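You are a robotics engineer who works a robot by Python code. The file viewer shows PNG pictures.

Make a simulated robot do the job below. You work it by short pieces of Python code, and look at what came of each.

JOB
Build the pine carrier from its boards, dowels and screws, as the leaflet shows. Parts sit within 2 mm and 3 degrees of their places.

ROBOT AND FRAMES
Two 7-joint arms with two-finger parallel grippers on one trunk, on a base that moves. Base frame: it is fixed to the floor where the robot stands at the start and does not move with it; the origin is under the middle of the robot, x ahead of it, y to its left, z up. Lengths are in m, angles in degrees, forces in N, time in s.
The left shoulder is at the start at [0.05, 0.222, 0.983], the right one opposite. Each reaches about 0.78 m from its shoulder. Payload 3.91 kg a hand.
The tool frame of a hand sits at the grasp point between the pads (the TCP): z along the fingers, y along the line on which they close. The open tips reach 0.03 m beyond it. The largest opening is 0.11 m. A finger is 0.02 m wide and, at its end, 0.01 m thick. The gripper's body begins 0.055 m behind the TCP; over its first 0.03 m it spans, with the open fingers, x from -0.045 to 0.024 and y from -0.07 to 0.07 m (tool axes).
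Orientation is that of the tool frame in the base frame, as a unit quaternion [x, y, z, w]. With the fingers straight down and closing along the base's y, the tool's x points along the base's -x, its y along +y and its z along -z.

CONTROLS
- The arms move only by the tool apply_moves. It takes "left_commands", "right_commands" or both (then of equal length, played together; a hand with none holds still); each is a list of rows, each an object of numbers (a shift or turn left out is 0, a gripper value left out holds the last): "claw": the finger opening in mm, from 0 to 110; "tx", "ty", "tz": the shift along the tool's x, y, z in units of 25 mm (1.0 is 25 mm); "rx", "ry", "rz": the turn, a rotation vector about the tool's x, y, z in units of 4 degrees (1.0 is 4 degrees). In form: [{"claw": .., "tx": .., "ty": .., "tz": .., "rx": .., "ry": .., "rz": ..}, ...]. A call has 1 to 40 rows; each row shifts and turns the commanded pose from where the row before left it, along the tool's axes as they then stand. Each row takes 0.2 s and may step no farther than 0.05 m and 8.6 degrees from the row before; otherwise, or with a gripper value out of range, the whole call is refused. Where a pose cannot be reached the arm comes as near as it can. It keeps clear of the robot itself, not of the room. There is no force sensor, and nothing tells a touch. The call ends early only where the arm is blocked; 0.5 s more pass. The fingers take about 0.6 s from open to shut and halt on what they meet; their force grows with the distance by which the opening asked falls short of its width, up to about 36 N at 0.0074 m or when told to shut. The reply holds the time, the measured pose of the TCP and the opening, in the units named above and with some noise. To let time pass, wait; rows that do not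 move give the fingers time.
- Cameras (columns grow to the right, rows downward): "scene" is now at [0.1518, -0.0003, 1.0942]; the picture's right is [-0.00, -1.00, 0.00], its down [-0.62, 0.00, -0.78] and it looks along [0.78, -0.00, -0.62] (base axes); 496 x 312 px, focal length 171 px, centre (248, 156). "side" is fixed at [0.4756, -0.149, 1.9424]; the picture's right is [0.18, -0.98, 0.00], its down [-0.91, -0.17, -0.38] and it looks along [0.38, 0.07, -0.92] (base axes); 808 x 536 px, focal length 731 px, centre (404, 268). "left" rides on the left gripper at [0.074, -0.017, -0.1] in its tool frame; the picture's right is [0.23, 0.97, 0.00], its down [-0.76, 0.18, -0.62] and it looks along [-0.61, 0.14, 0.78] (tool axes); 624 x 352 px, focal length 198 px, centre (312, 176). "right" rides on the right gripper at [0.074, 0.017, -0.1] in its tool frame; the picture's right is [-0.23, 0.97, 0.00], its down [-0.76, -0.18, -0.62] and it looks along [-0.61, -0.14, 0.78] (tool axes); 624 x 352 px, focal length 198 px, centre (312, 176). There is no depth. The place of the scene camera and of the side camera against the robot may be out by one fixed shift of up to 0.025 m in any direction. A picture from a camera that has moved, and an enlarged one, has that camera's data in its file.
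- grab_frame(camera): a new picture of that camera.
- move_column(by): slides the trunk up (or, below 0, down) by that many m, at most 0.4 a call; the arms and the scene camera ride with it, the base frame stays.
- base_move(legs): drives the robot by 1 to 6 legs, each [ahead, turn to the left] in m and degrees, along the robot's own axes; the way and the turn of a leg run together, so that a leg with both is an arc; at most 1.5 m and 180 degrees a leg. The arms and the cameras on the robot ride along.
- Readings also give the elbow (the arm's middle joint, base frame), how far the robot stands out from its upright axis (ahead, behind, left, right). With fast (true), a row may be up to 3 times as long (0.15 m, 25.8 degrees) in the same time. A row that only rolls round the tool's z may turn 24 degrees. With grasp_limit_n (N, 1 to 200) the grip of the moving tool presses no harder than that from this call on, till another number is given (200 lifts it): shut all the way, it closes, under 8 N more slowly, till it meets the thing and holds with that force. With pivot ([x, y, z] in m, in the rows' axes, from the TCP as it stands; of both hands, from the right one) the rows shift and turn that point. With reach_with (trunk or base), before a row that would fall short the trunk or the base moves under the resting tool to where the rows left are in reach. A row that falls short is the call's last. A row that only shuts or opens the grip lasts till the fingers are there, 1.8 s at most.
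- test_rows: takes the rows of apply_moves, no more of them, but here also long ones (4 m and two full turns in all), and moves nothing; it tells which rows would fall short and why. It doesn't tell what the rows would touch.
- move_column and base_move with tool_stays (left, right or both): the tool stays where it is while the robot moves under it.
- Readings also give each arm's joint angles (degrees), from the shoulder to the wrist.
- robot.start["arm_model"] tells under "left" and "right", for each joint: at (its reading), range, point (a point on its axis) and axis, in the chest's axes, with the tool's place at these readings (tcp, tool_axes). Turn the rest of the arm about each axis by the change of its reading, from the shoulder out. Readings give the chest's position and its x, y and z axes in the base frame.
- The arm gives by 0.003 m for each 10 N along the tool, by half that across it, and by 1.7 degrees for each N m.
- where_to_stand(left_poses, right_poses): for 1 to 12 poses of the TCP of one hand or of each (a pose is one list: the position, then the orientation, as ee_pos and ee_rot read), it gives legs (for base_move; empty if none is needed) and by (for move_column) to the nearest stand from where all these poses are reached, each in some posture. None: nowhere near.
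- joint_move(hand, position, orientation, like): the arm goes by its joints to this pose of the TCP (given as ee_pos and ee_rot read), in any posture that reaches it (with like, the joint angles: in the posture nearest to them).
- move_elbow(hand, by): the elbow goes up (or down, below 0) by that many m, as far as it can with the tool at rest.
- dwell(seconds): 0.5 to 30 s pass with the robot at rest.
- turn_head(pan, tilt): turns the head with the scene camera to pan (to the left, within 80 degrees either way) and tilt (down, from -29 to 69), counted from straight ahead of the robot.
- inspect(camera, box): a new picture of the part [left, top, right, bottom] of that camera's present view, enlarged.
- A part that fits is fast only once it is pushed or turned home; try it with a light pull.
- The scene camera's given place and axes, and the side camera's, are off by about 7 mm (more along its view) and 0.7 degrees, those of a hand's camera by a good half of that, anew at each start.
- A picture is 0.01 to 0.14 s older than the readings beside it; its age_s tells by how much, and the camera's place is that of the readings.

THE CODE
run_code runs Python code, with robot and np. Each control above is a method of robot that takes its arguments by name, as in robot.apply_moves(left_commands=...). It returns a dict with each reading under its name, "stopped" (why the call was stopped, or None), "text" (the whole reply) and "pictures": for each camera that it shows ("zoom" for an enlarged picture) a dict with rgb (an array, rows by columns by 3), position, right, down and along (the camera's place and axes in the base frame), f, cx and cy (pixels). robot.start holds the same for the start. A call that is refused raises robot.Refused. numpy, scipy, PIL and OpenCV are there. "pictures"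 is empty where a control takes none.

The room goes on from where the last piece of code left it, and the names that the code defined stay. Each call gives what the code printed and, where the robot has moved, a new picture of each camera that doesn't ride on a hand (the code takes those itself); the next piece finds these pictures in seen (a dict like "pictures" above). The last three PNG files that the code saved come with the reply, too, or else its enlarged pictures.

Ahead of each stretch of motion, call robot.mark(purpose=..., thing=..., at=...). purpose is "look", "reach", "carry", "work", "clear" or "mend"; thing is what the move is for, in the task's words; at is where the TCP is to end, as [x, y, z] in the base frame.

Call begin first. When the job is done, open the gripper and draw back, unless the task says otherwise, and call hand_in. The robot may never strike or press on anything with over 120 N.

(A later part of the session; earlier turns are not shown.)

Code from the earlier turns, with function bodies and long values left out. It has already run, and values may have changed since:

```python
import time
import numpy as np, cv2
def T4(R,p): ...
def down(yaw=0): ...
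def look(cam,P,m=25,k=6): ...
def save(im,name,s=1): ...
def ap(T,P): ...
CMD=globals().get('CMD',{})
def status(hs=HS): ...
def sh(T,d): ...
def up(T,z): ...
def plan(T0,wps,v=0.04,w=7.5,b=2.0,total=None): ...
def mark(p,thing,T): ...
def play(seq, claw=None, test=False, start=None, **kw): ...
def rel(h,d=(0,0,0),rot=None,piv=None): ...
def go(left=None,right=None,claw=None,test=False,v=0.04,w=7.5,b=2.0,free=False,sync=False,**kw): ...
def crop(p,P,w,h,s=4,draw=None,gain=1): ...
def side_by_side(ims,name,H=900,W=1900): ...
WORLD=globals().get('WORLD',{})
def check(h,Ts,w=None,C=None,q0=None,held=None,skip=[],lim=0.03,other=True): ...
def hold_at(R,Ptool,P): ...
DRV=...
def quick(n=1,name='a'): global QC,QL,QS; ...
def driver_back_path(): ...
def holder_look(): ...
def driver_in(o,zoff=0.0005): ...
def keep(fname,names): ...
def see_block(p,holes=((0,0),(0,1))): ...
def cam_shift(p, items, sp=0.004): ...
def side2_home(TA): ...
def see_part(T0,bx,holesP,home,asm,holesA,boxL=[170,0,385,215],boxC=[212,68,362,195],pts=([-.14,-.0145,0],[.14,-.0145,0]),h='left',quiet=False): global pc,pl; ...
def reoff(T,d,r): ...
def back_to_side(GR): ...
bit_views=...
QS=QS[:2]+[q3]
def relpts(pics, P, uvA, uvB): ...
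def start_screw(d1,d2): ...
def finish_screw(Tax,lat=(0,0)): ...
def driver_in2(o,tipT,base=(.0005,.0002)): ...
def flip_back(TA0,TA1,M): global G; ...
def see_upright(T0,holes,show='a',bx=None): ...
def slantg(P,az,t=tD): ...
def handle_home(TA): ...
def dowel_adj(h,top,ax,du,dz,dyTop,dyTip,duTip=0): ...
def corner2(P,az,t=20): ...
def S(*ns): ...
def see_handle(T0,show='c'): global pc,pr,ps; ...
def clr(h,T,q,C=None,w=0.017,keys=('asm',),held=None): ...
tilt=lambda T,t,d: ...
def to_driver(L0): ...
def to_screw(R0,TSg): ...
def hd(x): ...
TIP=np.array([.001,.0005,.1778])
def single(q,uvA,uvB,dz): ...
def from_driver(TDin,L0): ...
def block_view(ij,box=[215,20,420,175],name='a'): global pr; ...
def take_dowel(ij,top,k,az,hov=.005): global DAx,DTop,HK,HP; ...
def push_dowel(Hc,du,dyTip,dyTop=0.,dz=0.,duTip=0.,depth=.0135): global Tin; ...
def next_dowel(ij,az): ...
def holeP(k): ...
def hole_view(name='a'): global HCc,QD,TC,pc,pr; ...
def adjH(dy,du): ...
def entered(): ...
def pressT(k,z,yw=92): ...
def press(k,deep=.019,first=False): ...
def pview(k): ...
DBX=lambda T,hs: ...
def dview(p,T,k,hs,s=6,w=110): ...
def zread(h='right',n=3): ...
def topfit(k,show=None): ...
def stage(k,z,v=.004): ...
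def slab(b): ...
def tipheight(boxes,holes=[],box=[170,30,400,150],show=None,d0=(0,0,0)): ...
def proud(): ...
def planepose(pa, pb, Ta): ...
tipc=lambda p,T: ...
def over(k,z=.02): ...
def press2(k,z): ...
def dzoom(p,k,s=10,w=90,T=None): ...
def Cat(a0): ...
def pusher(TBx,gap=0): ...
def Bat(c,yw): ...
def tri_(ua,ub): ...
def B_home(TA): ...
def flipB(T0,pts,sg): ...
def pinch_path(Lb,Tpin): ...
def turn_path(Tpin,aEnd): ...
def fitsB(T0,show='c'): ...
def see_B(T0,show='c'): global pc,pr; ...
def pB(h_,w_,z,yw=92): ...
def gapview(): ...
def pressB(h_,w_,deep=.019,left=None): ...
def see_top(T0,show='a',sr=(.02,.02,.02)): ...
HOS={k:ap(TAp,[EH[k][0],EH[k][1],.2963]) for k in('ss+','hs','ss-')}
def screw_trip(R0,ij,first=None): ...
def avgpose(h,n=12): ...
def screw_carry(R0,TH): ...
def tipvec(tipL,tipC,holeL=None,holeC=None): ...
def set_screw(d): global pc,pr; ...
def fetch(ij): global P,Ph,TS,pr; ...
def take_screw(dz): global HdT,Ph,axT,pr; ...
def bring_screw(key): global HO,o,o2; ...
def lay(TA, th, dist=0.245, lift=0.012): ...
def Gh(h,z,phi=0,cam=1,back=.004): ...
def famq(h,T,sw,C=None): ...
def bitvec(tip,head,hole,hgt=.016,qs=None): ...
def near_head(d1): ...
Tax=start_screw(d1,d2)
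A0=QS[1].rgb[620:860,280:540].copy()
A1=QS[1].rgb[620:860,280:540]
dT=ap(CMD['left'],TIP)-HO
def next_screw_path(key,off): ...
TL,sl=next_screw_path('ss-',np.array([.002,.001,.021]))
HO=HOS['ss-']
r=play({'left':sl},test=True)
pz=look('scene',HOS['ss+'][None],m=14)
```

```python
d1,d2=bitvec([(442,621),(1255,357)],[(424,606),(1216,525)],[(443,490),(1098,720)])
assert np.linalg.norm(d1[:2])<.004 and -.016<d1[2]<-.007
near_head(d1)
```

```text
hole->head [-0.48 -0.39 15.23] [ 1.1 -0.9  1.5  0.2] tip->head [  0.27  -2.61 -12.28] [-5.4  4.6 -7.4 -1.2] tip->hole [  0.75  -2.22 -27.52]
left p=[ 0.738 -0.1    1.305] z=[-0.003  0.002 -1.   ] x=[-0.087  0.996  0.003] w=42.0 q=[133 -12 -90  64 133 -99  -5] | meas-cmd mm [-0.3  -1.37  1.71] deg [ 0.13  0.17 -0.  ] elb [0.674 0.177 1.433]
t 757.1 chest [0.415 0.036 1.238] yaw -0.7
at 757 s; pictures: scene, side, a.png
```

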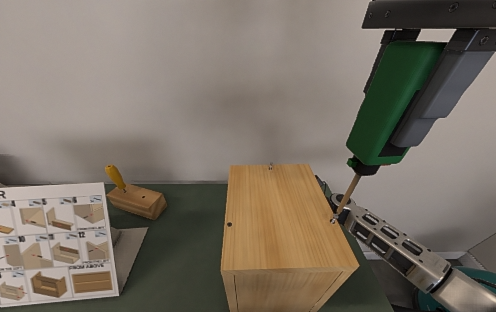

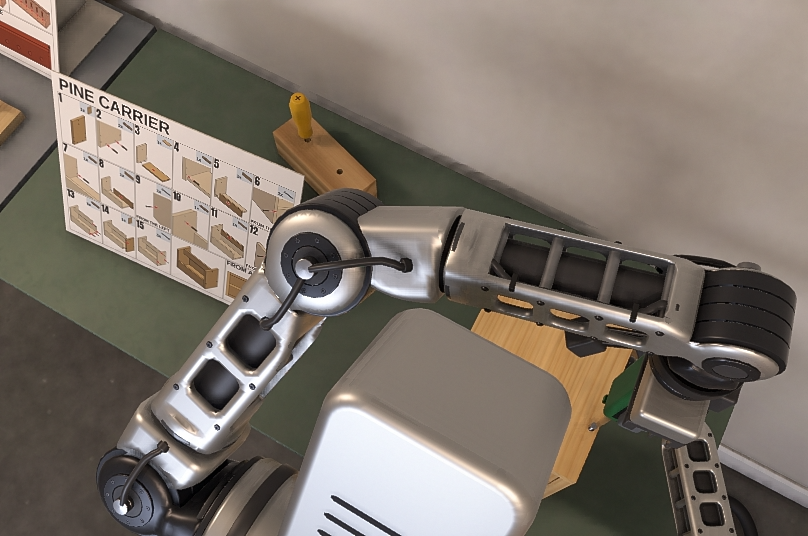

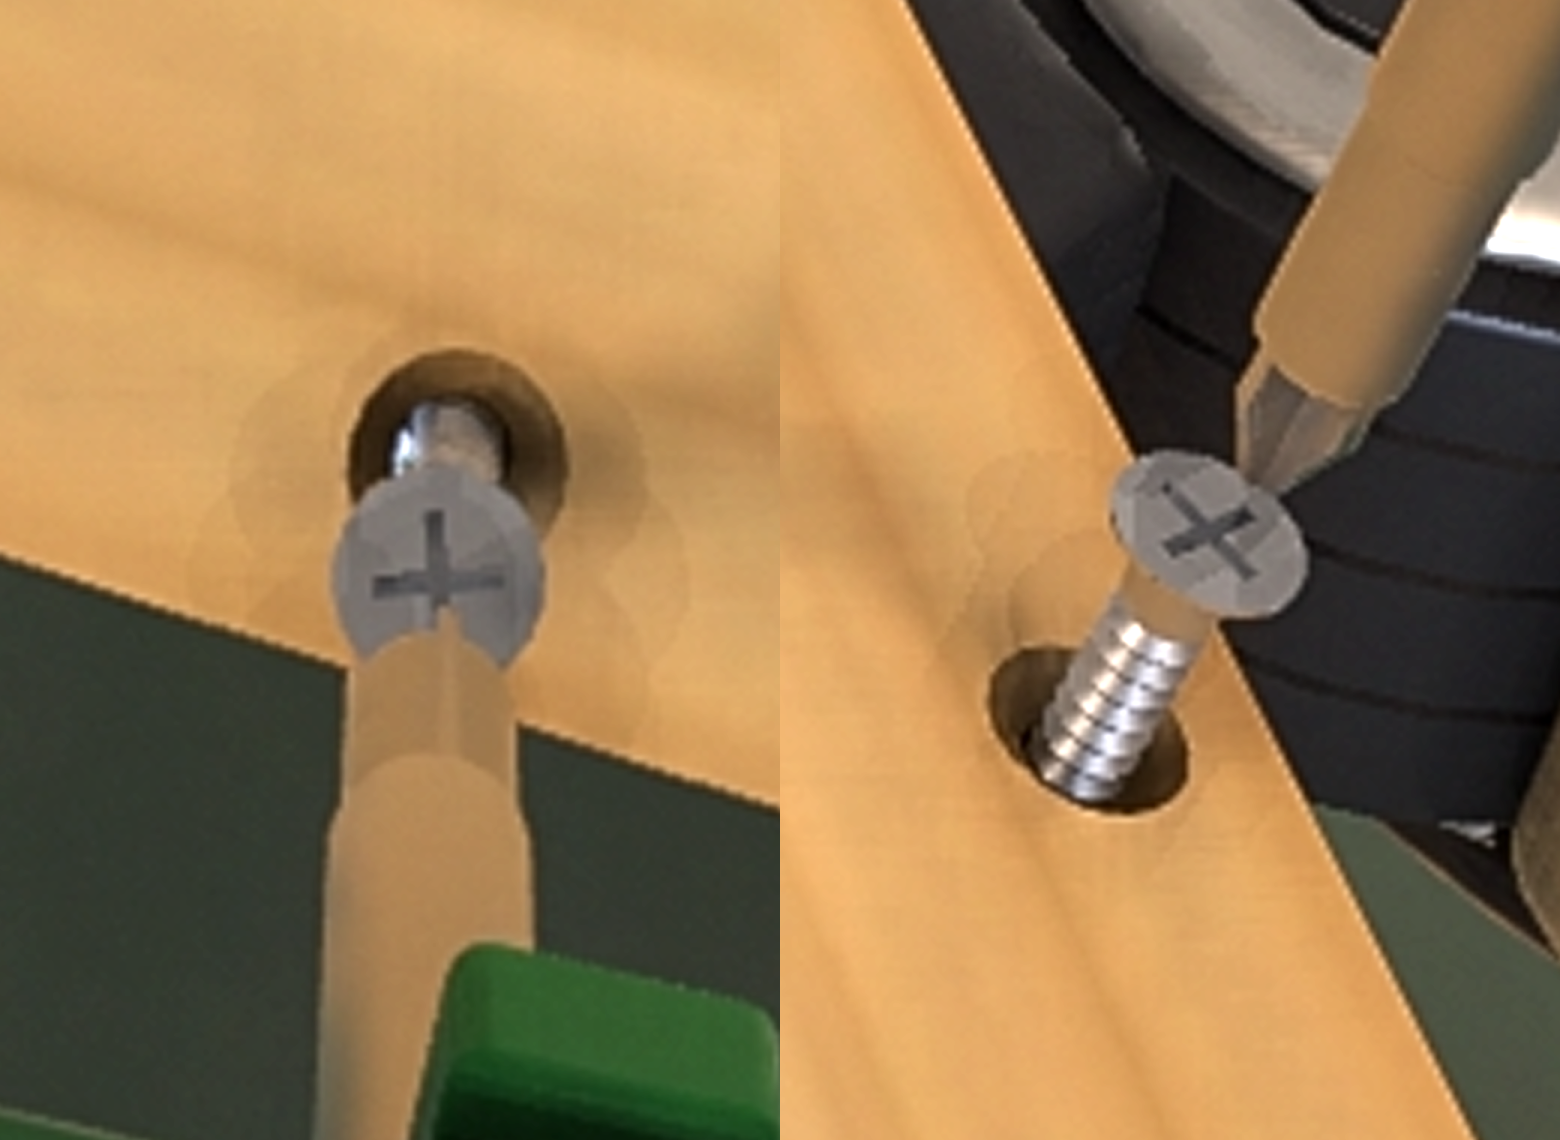

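```python
d1,d2=bitvec([(432,627),(1263,486)],[(438,582),(1210,533)],[(458,462),(1089,730)],qs=QS)
assert np.linalg.norm(d1[:2])<.002 and -.006<d1[2]<-.002
Tax=start_screw(d1,d2);status(['right'])
```

```text
hole->head [-0.53 -0.4  15.47] [ 0.5 -0.5  0.7  0.1] tip->head [ 0.13  0.79 -3.61] [-4.9  4.2 -6.9 -1.2] tip->hole [  0.66   1.2  -19.08]
left p=[ 0.7384 -0.0986  1.2965] z=[-0.004  0.001 -1.   ] x=[-0.094  0.996  0.001] w=42.0 q=[133 -11 -92  66 133 -98  -4] | meas-cmd mm [-0.62 -1.24  6.84] deg [0.06 0.25 0.37] elb [0.68  0.179 1.435]
t 759.8 chest [0.415 0.036 1.237] yaw -0.7
right p=[ 0.854  -0.0164  0.9811] z=[-0.028  1.    -0.004] x=[0.001 0.004 1.   ] w=57.8 q=[ 31  33 -47  80 137 -61  84] | meas-cmd mm [ 1.58 -1.64 -1.74] deg [-0.21  0.04  0.19] elb [ 0.604 -0.34   1.025]
t 759.8 chest [0.415 0.036 1.237] yaw -0.7
at 763 s; pictures: scene, side, a.png
```

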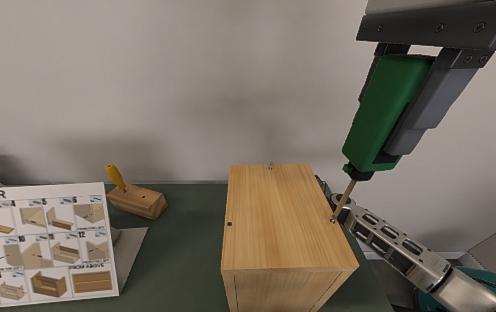

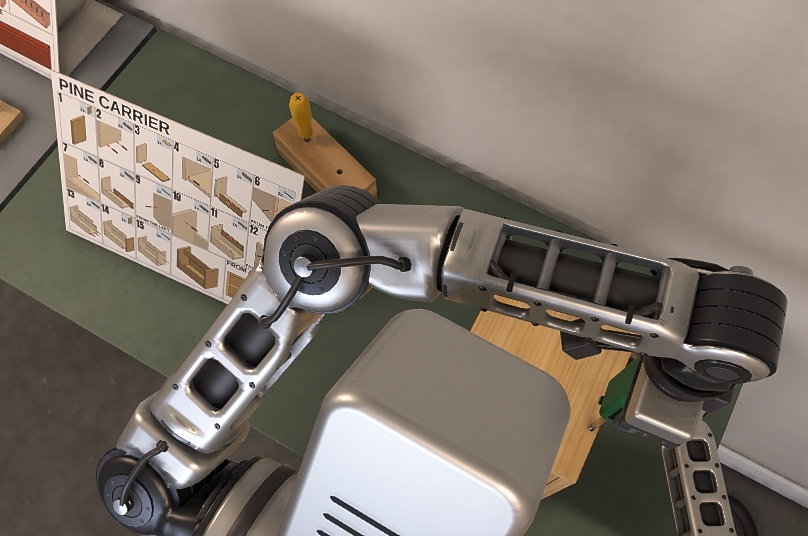

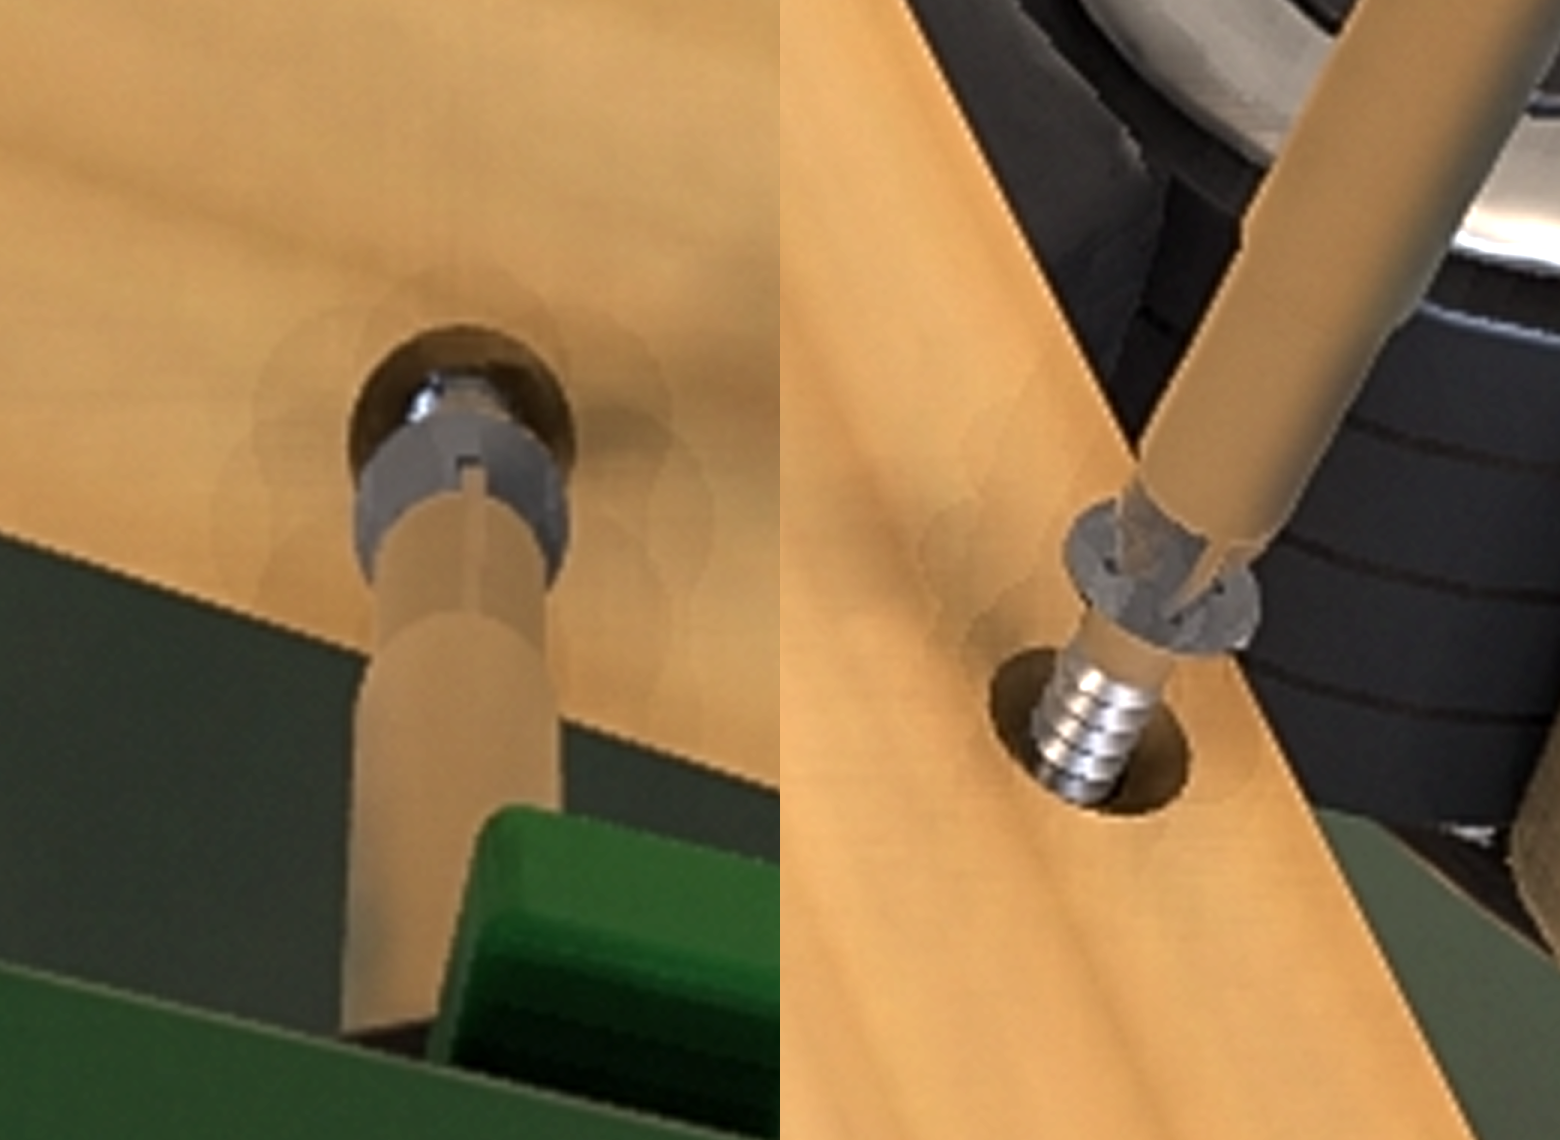

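```python
finish_screw(Tax);status(['right'])
```

```text
left p=[ 0.7381 -0.0969  1.2828] z=[-0.003 -0.003 -1.   ] x=[-0.109  0.994 -0.003] w=42.0 q=[132 -10 -92  69 132 -96  -2] | meas-cmd mm [-0.82  0.54 14.34] deg [-0.19  0.16  1.23] elb [0.681 0.182 1.432]
t 770.3 chest [0.415 0.037 1.238] yaw -0.7
right p=[ 0.8529 -0.0158  0.9823] z=[-0.023  1.    -0.003] x=[0.001 0.003 1.   ] w=57.8 q=[ 31  33 -47  81 137 -61  84] | meas-cmd mm [ 0.42 -1.1  -0.51] deg [-0.2   0.08 -0.11] elb [ 0.604 -0.34   1.025]
t 770.3 chest [0.415 0.037 1.238] yaw -0.7
at 771 s; pictures: scene, side, a.png
```

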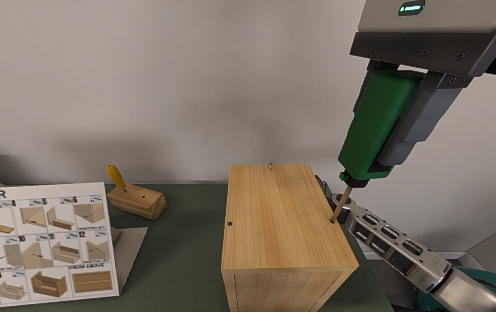

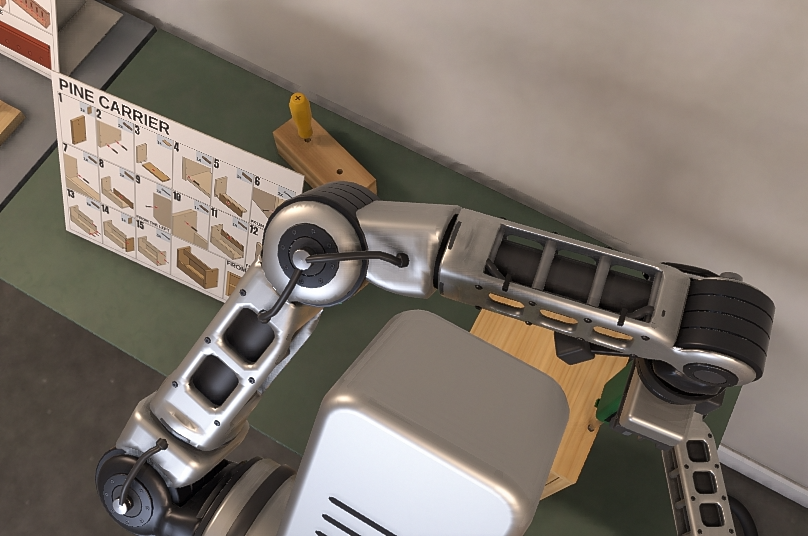

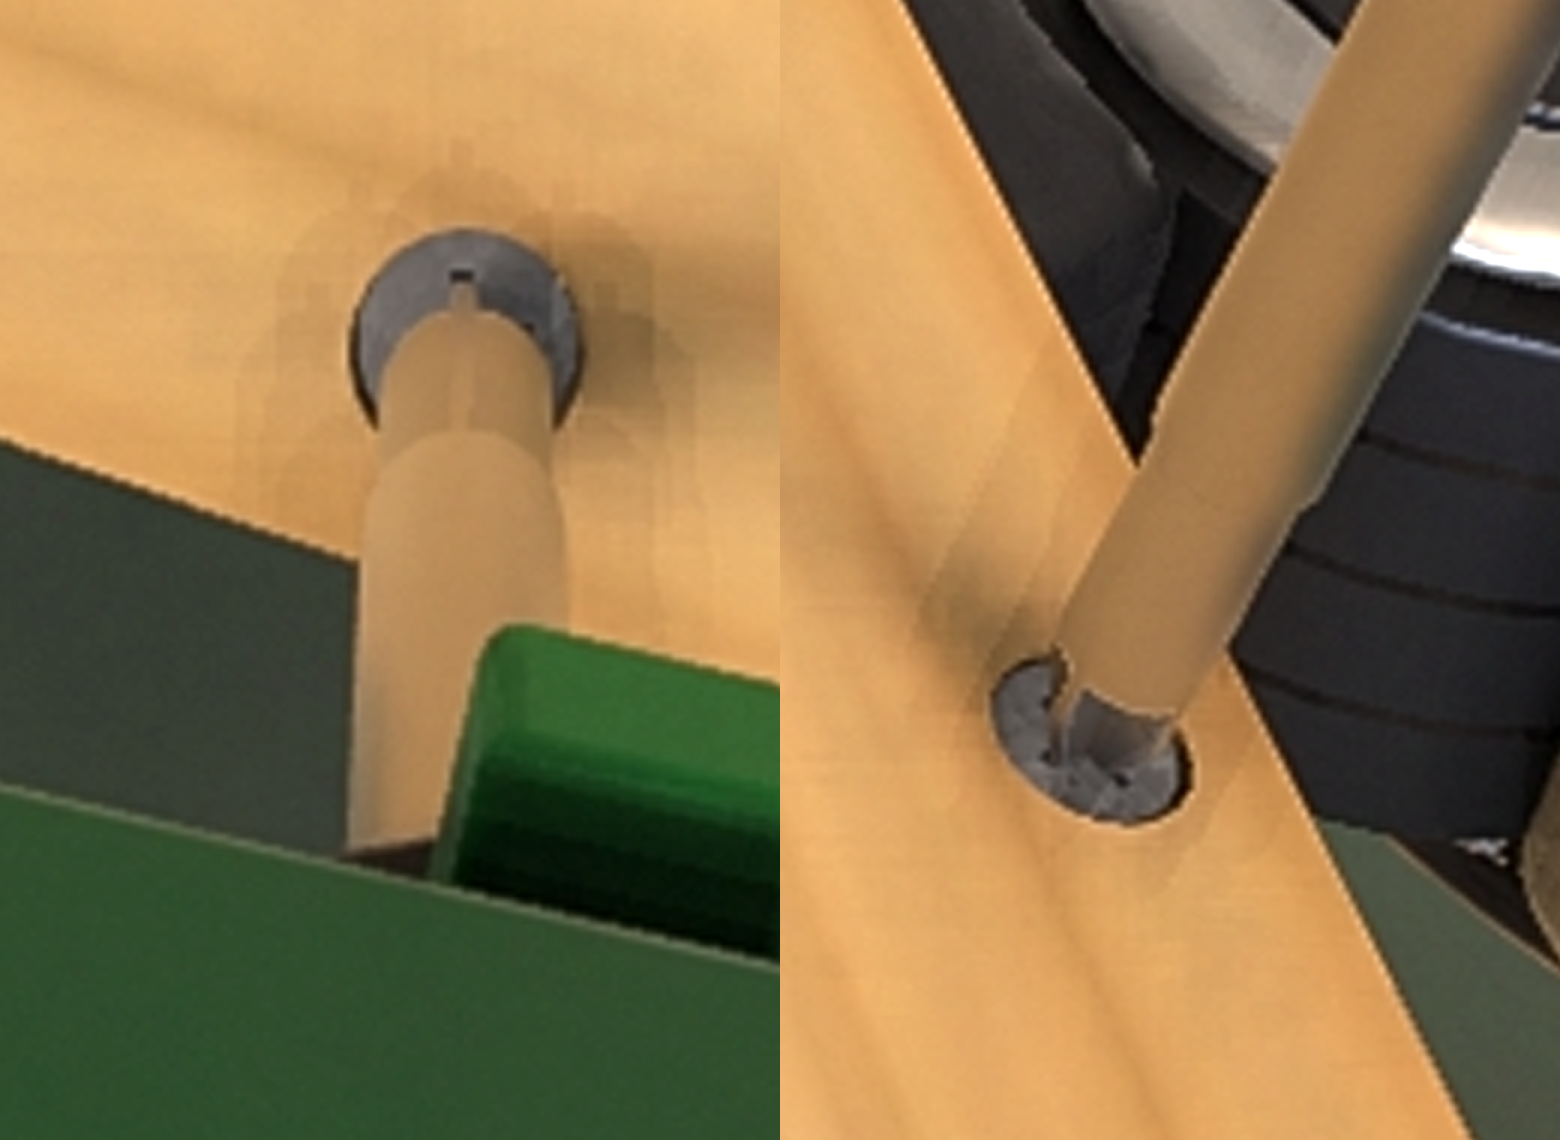

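```python
A0=QS[1].rgb[620:860,180:440].astype(float);quick();print('change',np.abs(QS[1].rgb[620:860,180:440]-A0).mean())
assert np.abs(QS[1].rgb[620:860,180:440]-A0).mean()<4
WORLD['screws']=(np.eye(4),[(HOS[k]+[-.005,-.005,0],HOS[k]+[.005,.005,.017]) for k in('hs',)])
TL,sl=next_screw_path('hs',np.array([.002,.000,.021]));HO=HOS['hs']
check('left',sl[4:],held=DRV,lim=.04);r=play({'left':sl+[up(TL,-.025),up(TL,-.045)]},test=True);assert 'short' not in r['text']
mark('reach','screw',TL);play({'left':sl});status();bit_views(HO,.016)
pz=look('scene',HOS['ss-'][None],m=14);save(crop(pz,HOS['ss-'],110,110,5,gain=1.3),'b')
```

```text
change 1.068349358974359
left 9 rows, end q [ 123.   -5.  -91.   48.  118. -109.  -26.] limit margin 6 err 0.000 | held-asm 21@8, held-screws 4@8
15 rows: every row is in reach
left p=[ 0.869  -0.0128  1.3136] z=[-0.003  0.001 -1.   ] x=[-0.088  0.996  0.001] w=42.0 q=[ 126   -6  -97   47  124 -107  -28] | meas-cmd mm [ 1.08 -1.07  2.03] deg [0.05 0.16 0.05] elb [0.706 0.209 1.412]
right p=[ 0.8533 -0.0162  0.9816] z=[-0.031  1.    -0.004] x=[0.001 0.004 1.   ] w=57.8 q=[ 31  33 -47  81 137 -61  84] | meas-cmd mm [ 0.91 -1.45 -1.21] deg [-0.22  0.08  0.35] elb [ 0.604 -0.34   1.025]
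t 774.1 chest [0.416 0.035 1.238] yaw -0.7
at 774 s; pictures: scene, side, a.png, b.png
```

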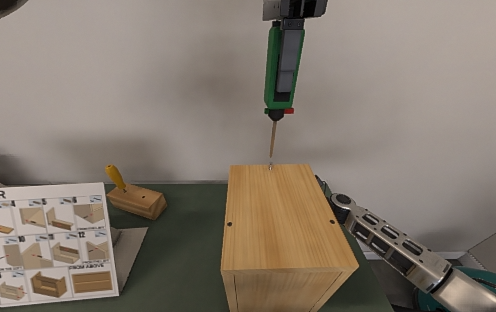

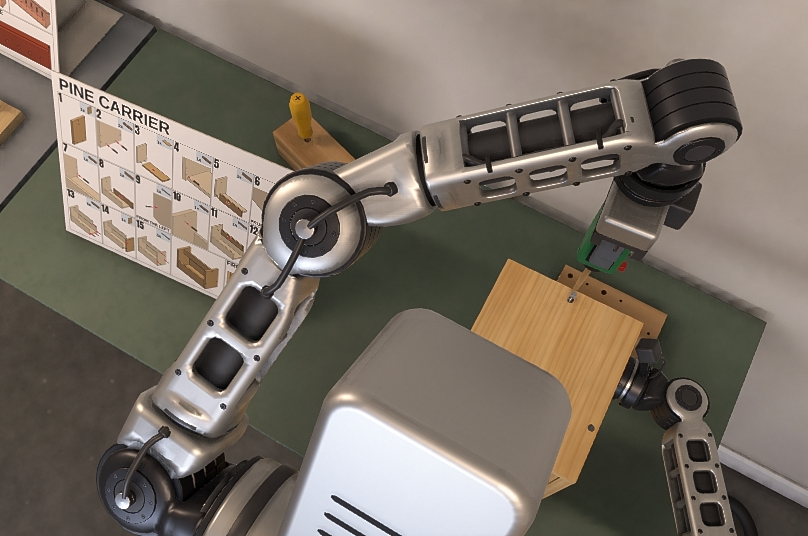

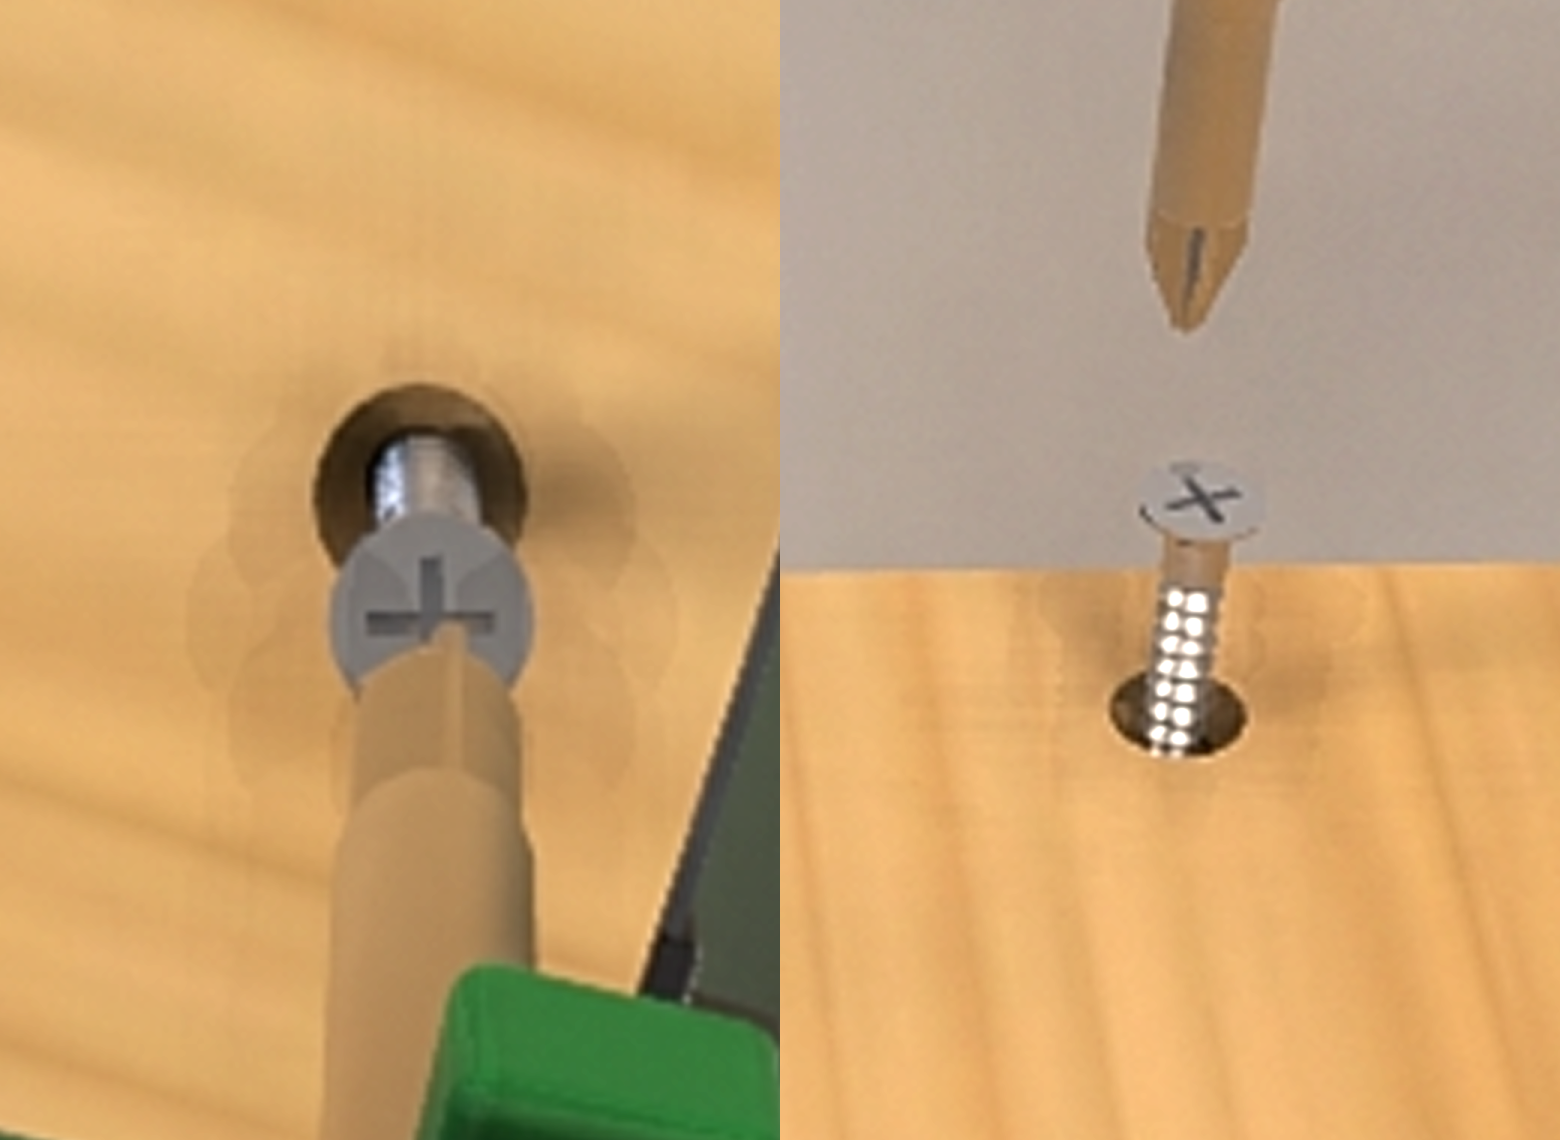

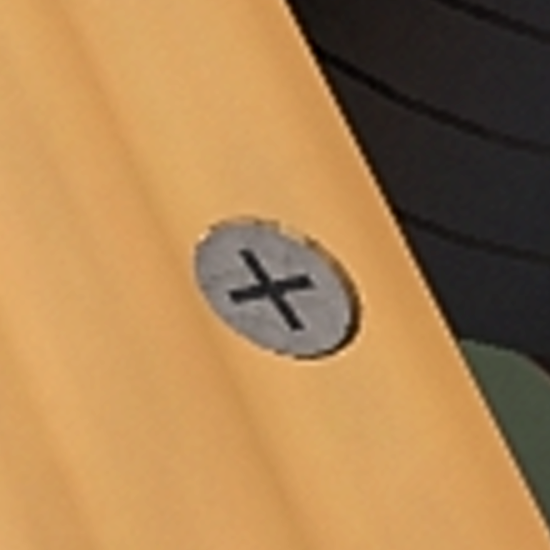

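```python
d1,d2=bitvec([(443,642),(1186,329)],[(432,622),(1202,499)],[(420,494),(1179,714)])
assert np.linalg.norm(d1[:2])<.004 and -.016<d1[2]<-.007
near_head(d1*[.8,.8,1])
```

```text
hole->head [ 0.63 -0.21 16.37] [ 0.2 -0.6  1.1 -0.2] tip->head [  0.43  -2.55 -12.94] [-1.5  4.6 -8.4  1.8] tip->hole [ -0.2   -2.34 -29.3 ]
left p=[ 0.8686 -0.0155  1.3047] z=[-0.004 -0.    -1.   ] x=[-0.087  0.996  0.   ] w=42.0 q=[ 125   -5  -97   50  124 -106  -27] | meas-cmd mm [ 0.34 -1.78  2.07] deg [-0.    0.22  0.01] elb [0.709 0.205 1.408]
t 775.3 chest [0.416 0.035 1.238] yaw -0.7
at 775 s; pictures: scene, side, a.png
```

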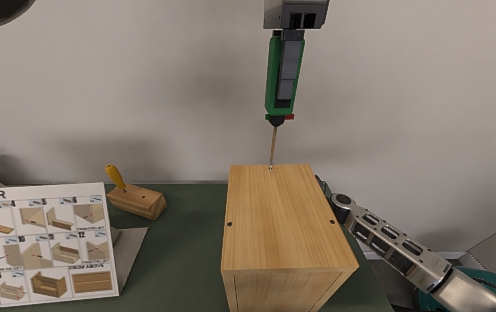

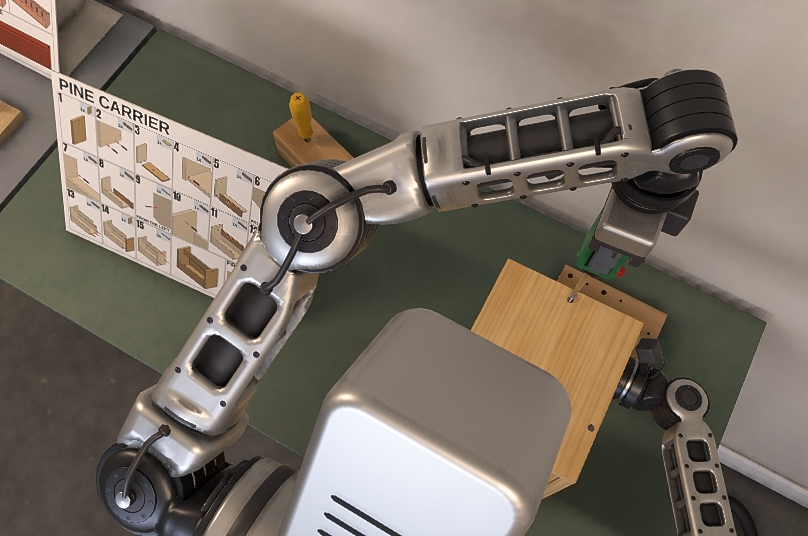

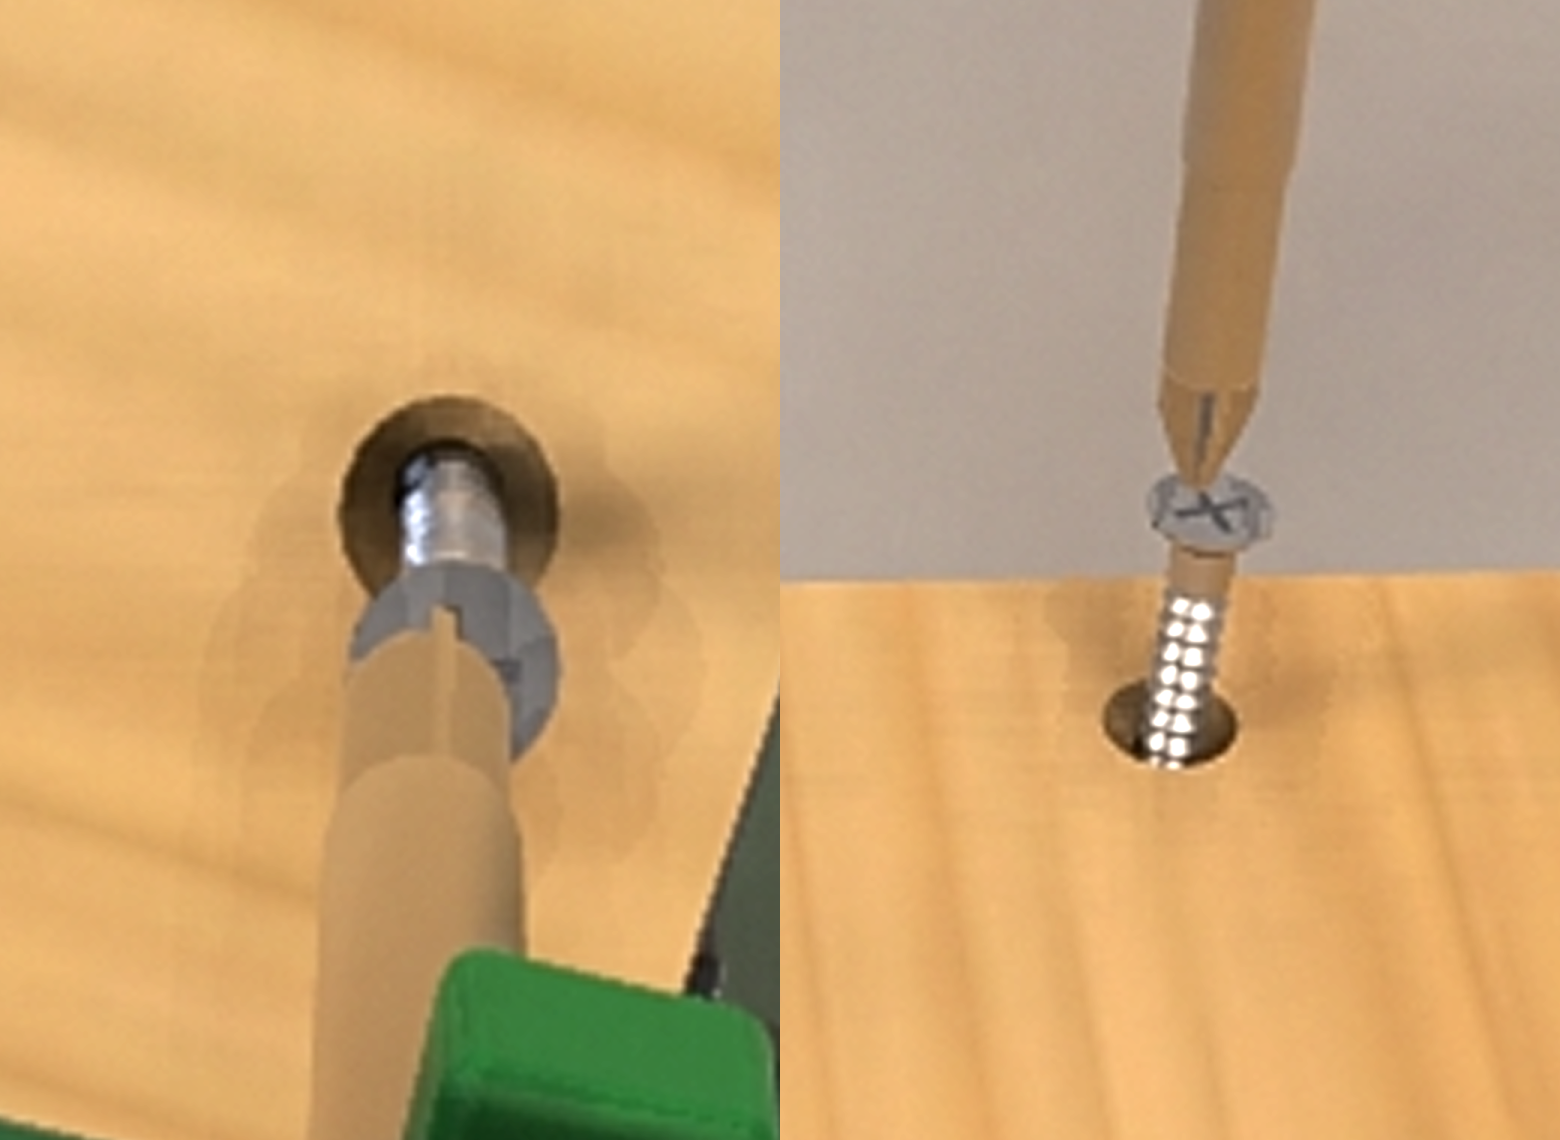

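```python
quick();d1,d2=bitvec([(425,625),(1199,487)],[(456,672),(1210,512)],[(449,510),(1171,724)],qs=QS)
side_by_side([QS[0].rgb[380:820,280:640],QS[1].rgb[380:820,250:610]],'a',H=1100)
```

```text
hole->head [ 0.78 -1.29 16.04] [ 0.5 -1.4  2.5 -0.6] tip->head [ 1.79 -1.76 -3.17] [ -1.9   5.7 -10.5   2.3] tip->hole [  1.02  -0.47 -19.2 ]
at 775 s; pictures: a.png
```

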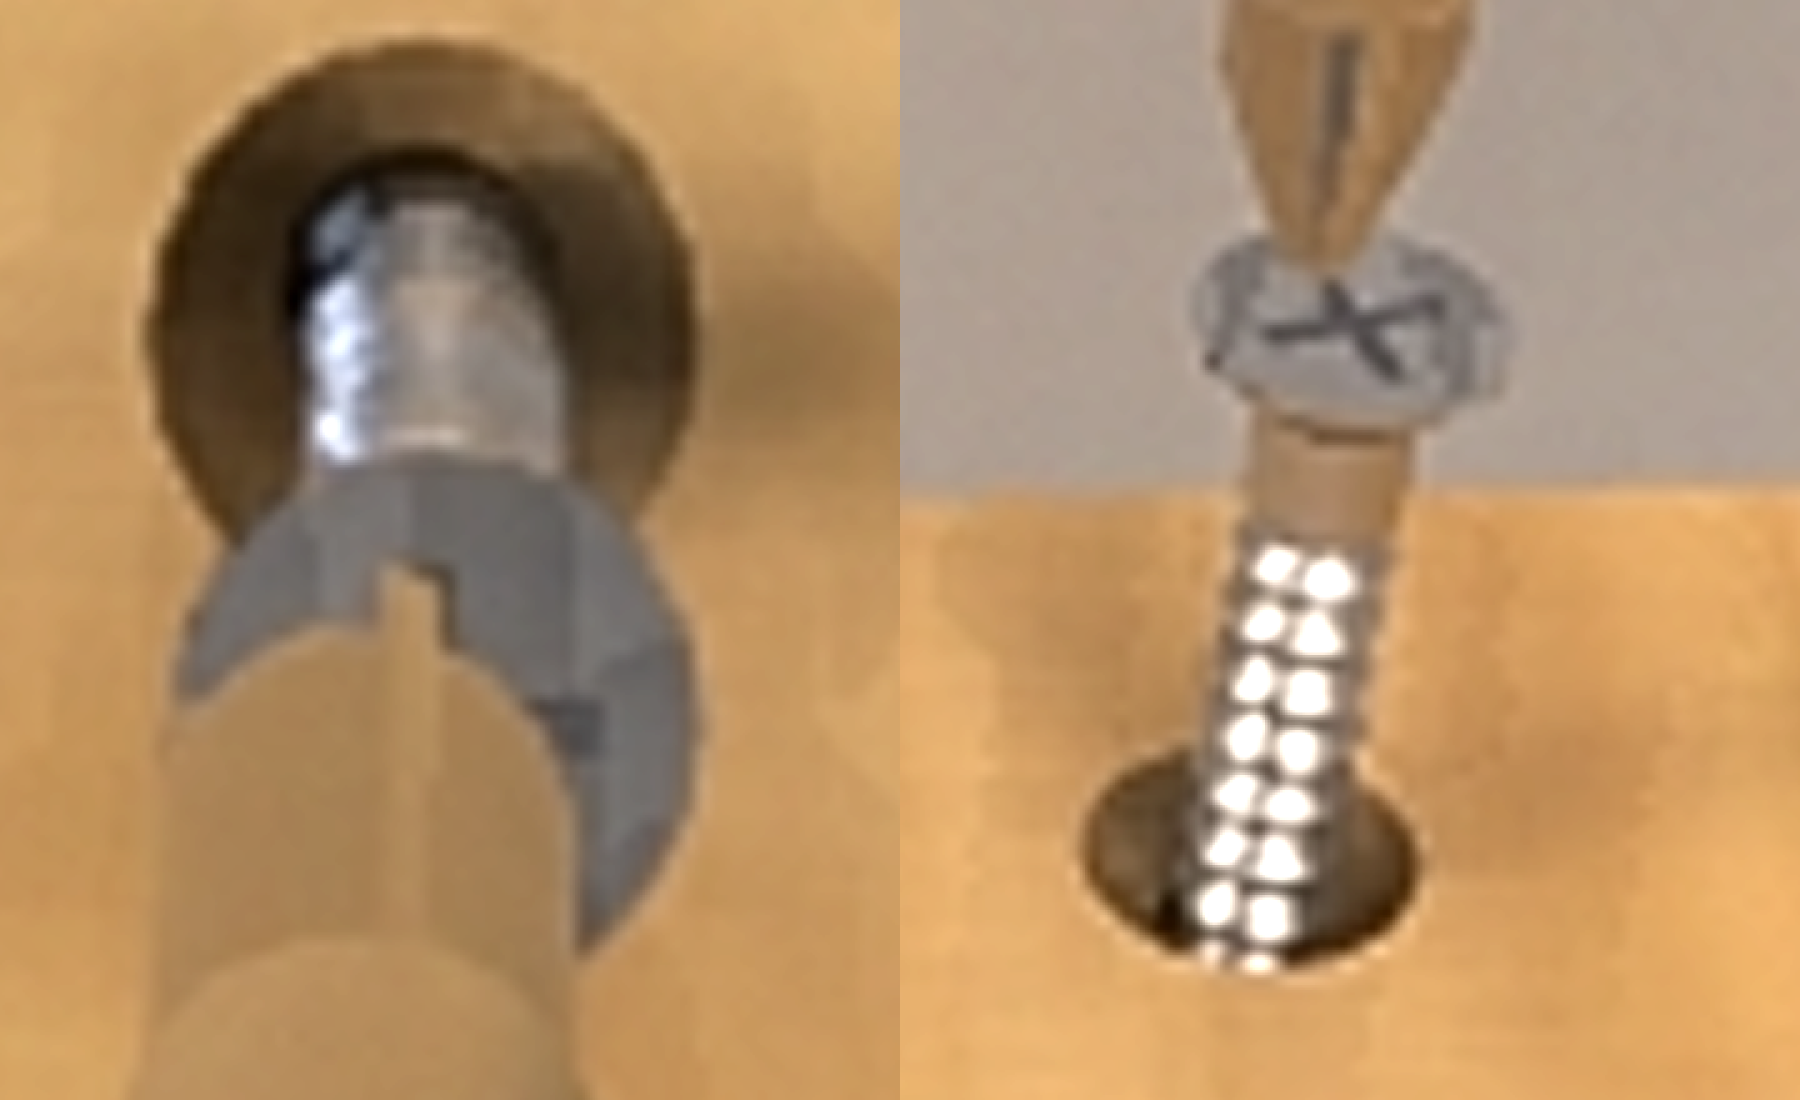

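```python
d1,d2=bitvec([(425,650),(1199,487)],[(456,672),(1210,512)],[(449,510),(1171,724)],qs=QS)
assert np.linalg.norm(d1[:2])<.003 and -.006<d1[2]<-.002
Tc0=rel('left',d1);Tax=rel('left',d2);hg=d1[2]-d2[2];lean_=(d1-d2)*[1,1,0];mark('work','screw',Tax)
go(left=[(up(Tc0,0.0028),0.001),(up(Tc0,-0.002),0.0016),(sh(up(Tax,hg-0.005),-0.5*lean_*-1),0.0015),(sh(up(Tax,hg-0.010),0.1*lean_),0.001)],b=1.3);status();quick()
```

```text
hole->head [ 0.78 -1.29 16.04] [ 0.5 -1.4  2.5 -0.6] tip->head [ 1.53 -1.14 -3.11] [-0.1  0.4 -0.6  0.1] tip->hole [  0.75   0.15 -19.15]
left p=[ 0.8685 -0.014   1.2967] z=[ 0.002  0.003 -1.   ] x=[-0.093  0.996  0.002] w=42.0 q=[ 126   -4  -98   52  125 -104  -26] | meas-cmd mm [-0.57 -0.29  7.1 ] deg [ 0.14 -0.11  0.36] elb [0.709 0.212 1.411]
right p=[ 0.8539 -0.0158  0.9821] z=[-0.025  1.    -0.003] x=[0.001 0.003 1.   ] w=57.8 q=[ 31  33 -47  81 137 -61  84] | meas-cmd mm [ 1.49 -1.03 -0.67] deg [-0.19  0.06 -0.  ] elb [ 0.604 -0.34   1.025]
t 778.4 chest [0.415 0.035 1.239] yaw -0.7
at 781 s; pictures: scene, side, a.png
```

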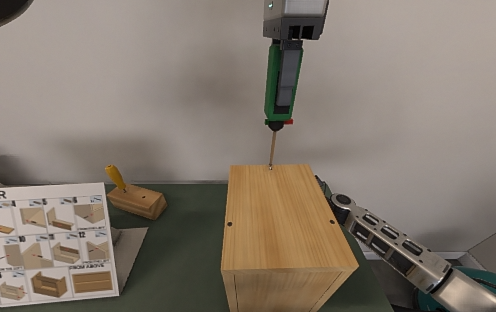

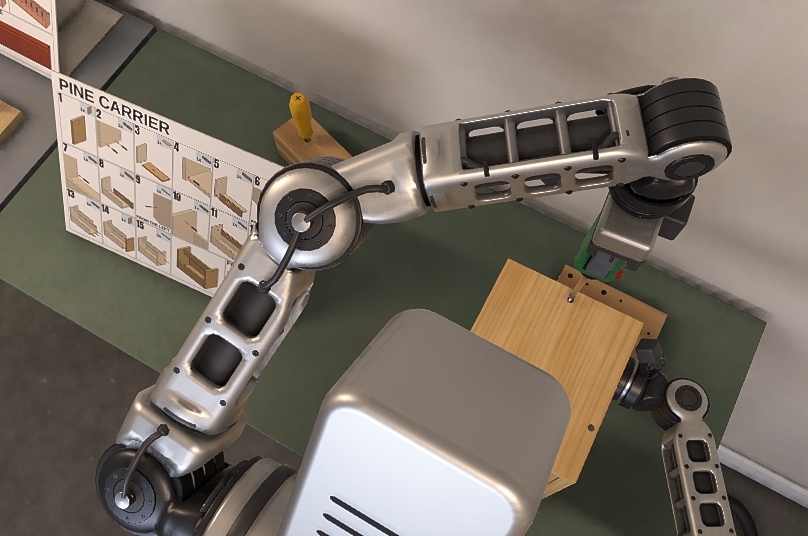

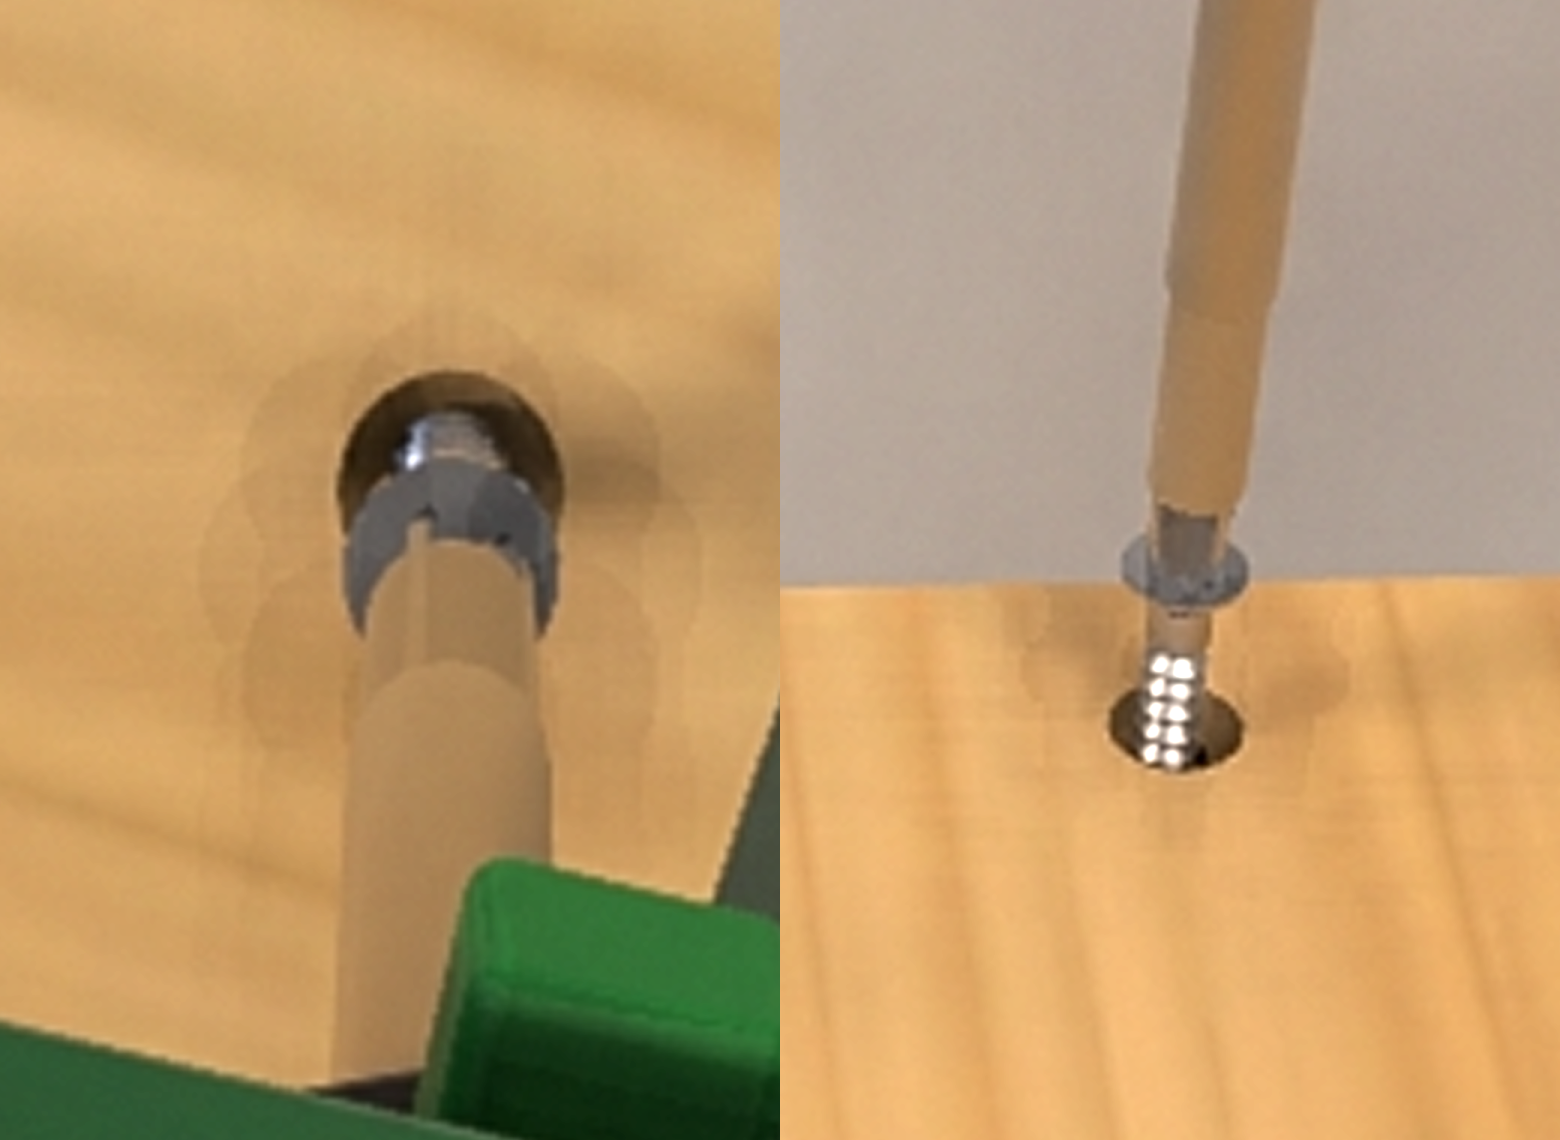

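```python
finish_screw(Tax);status(['right'])
```

```text
left p=[ 0.8683 -0.0134  1.2834] z=[ 0.003 -0.002 -1.   ] x=[-0.107  0.994 -0.002] w=42.0 q=[ 124   -3  -98   55  124 -102  -24] | meas-cmd mm [-0.69  0.19 15.69] deg [-0.09 -0.15  1.13] elb [0.714 0.22  1.401]
t 787.7 chest [0.413 0.036 1.24 ] yaw -0.7
right p=[ 0.8538 -0.0158  0.9821] z=[-0.025  1.    -0.003] x=[0.001 0.003 1.   ] w=57.8 q=[ 31  33 -47  80 137 -61  84] | meas-cmd mm [ 1.41 -1.05 -0.66] deg [-0.19  0.06 -0.01] elb [ 0.606 -0.338  1.026]
t 787.7 chest [0.413 0.036 1.24 ] yaw -0.7
at 789 s; pictures: scene, side, a.png
```

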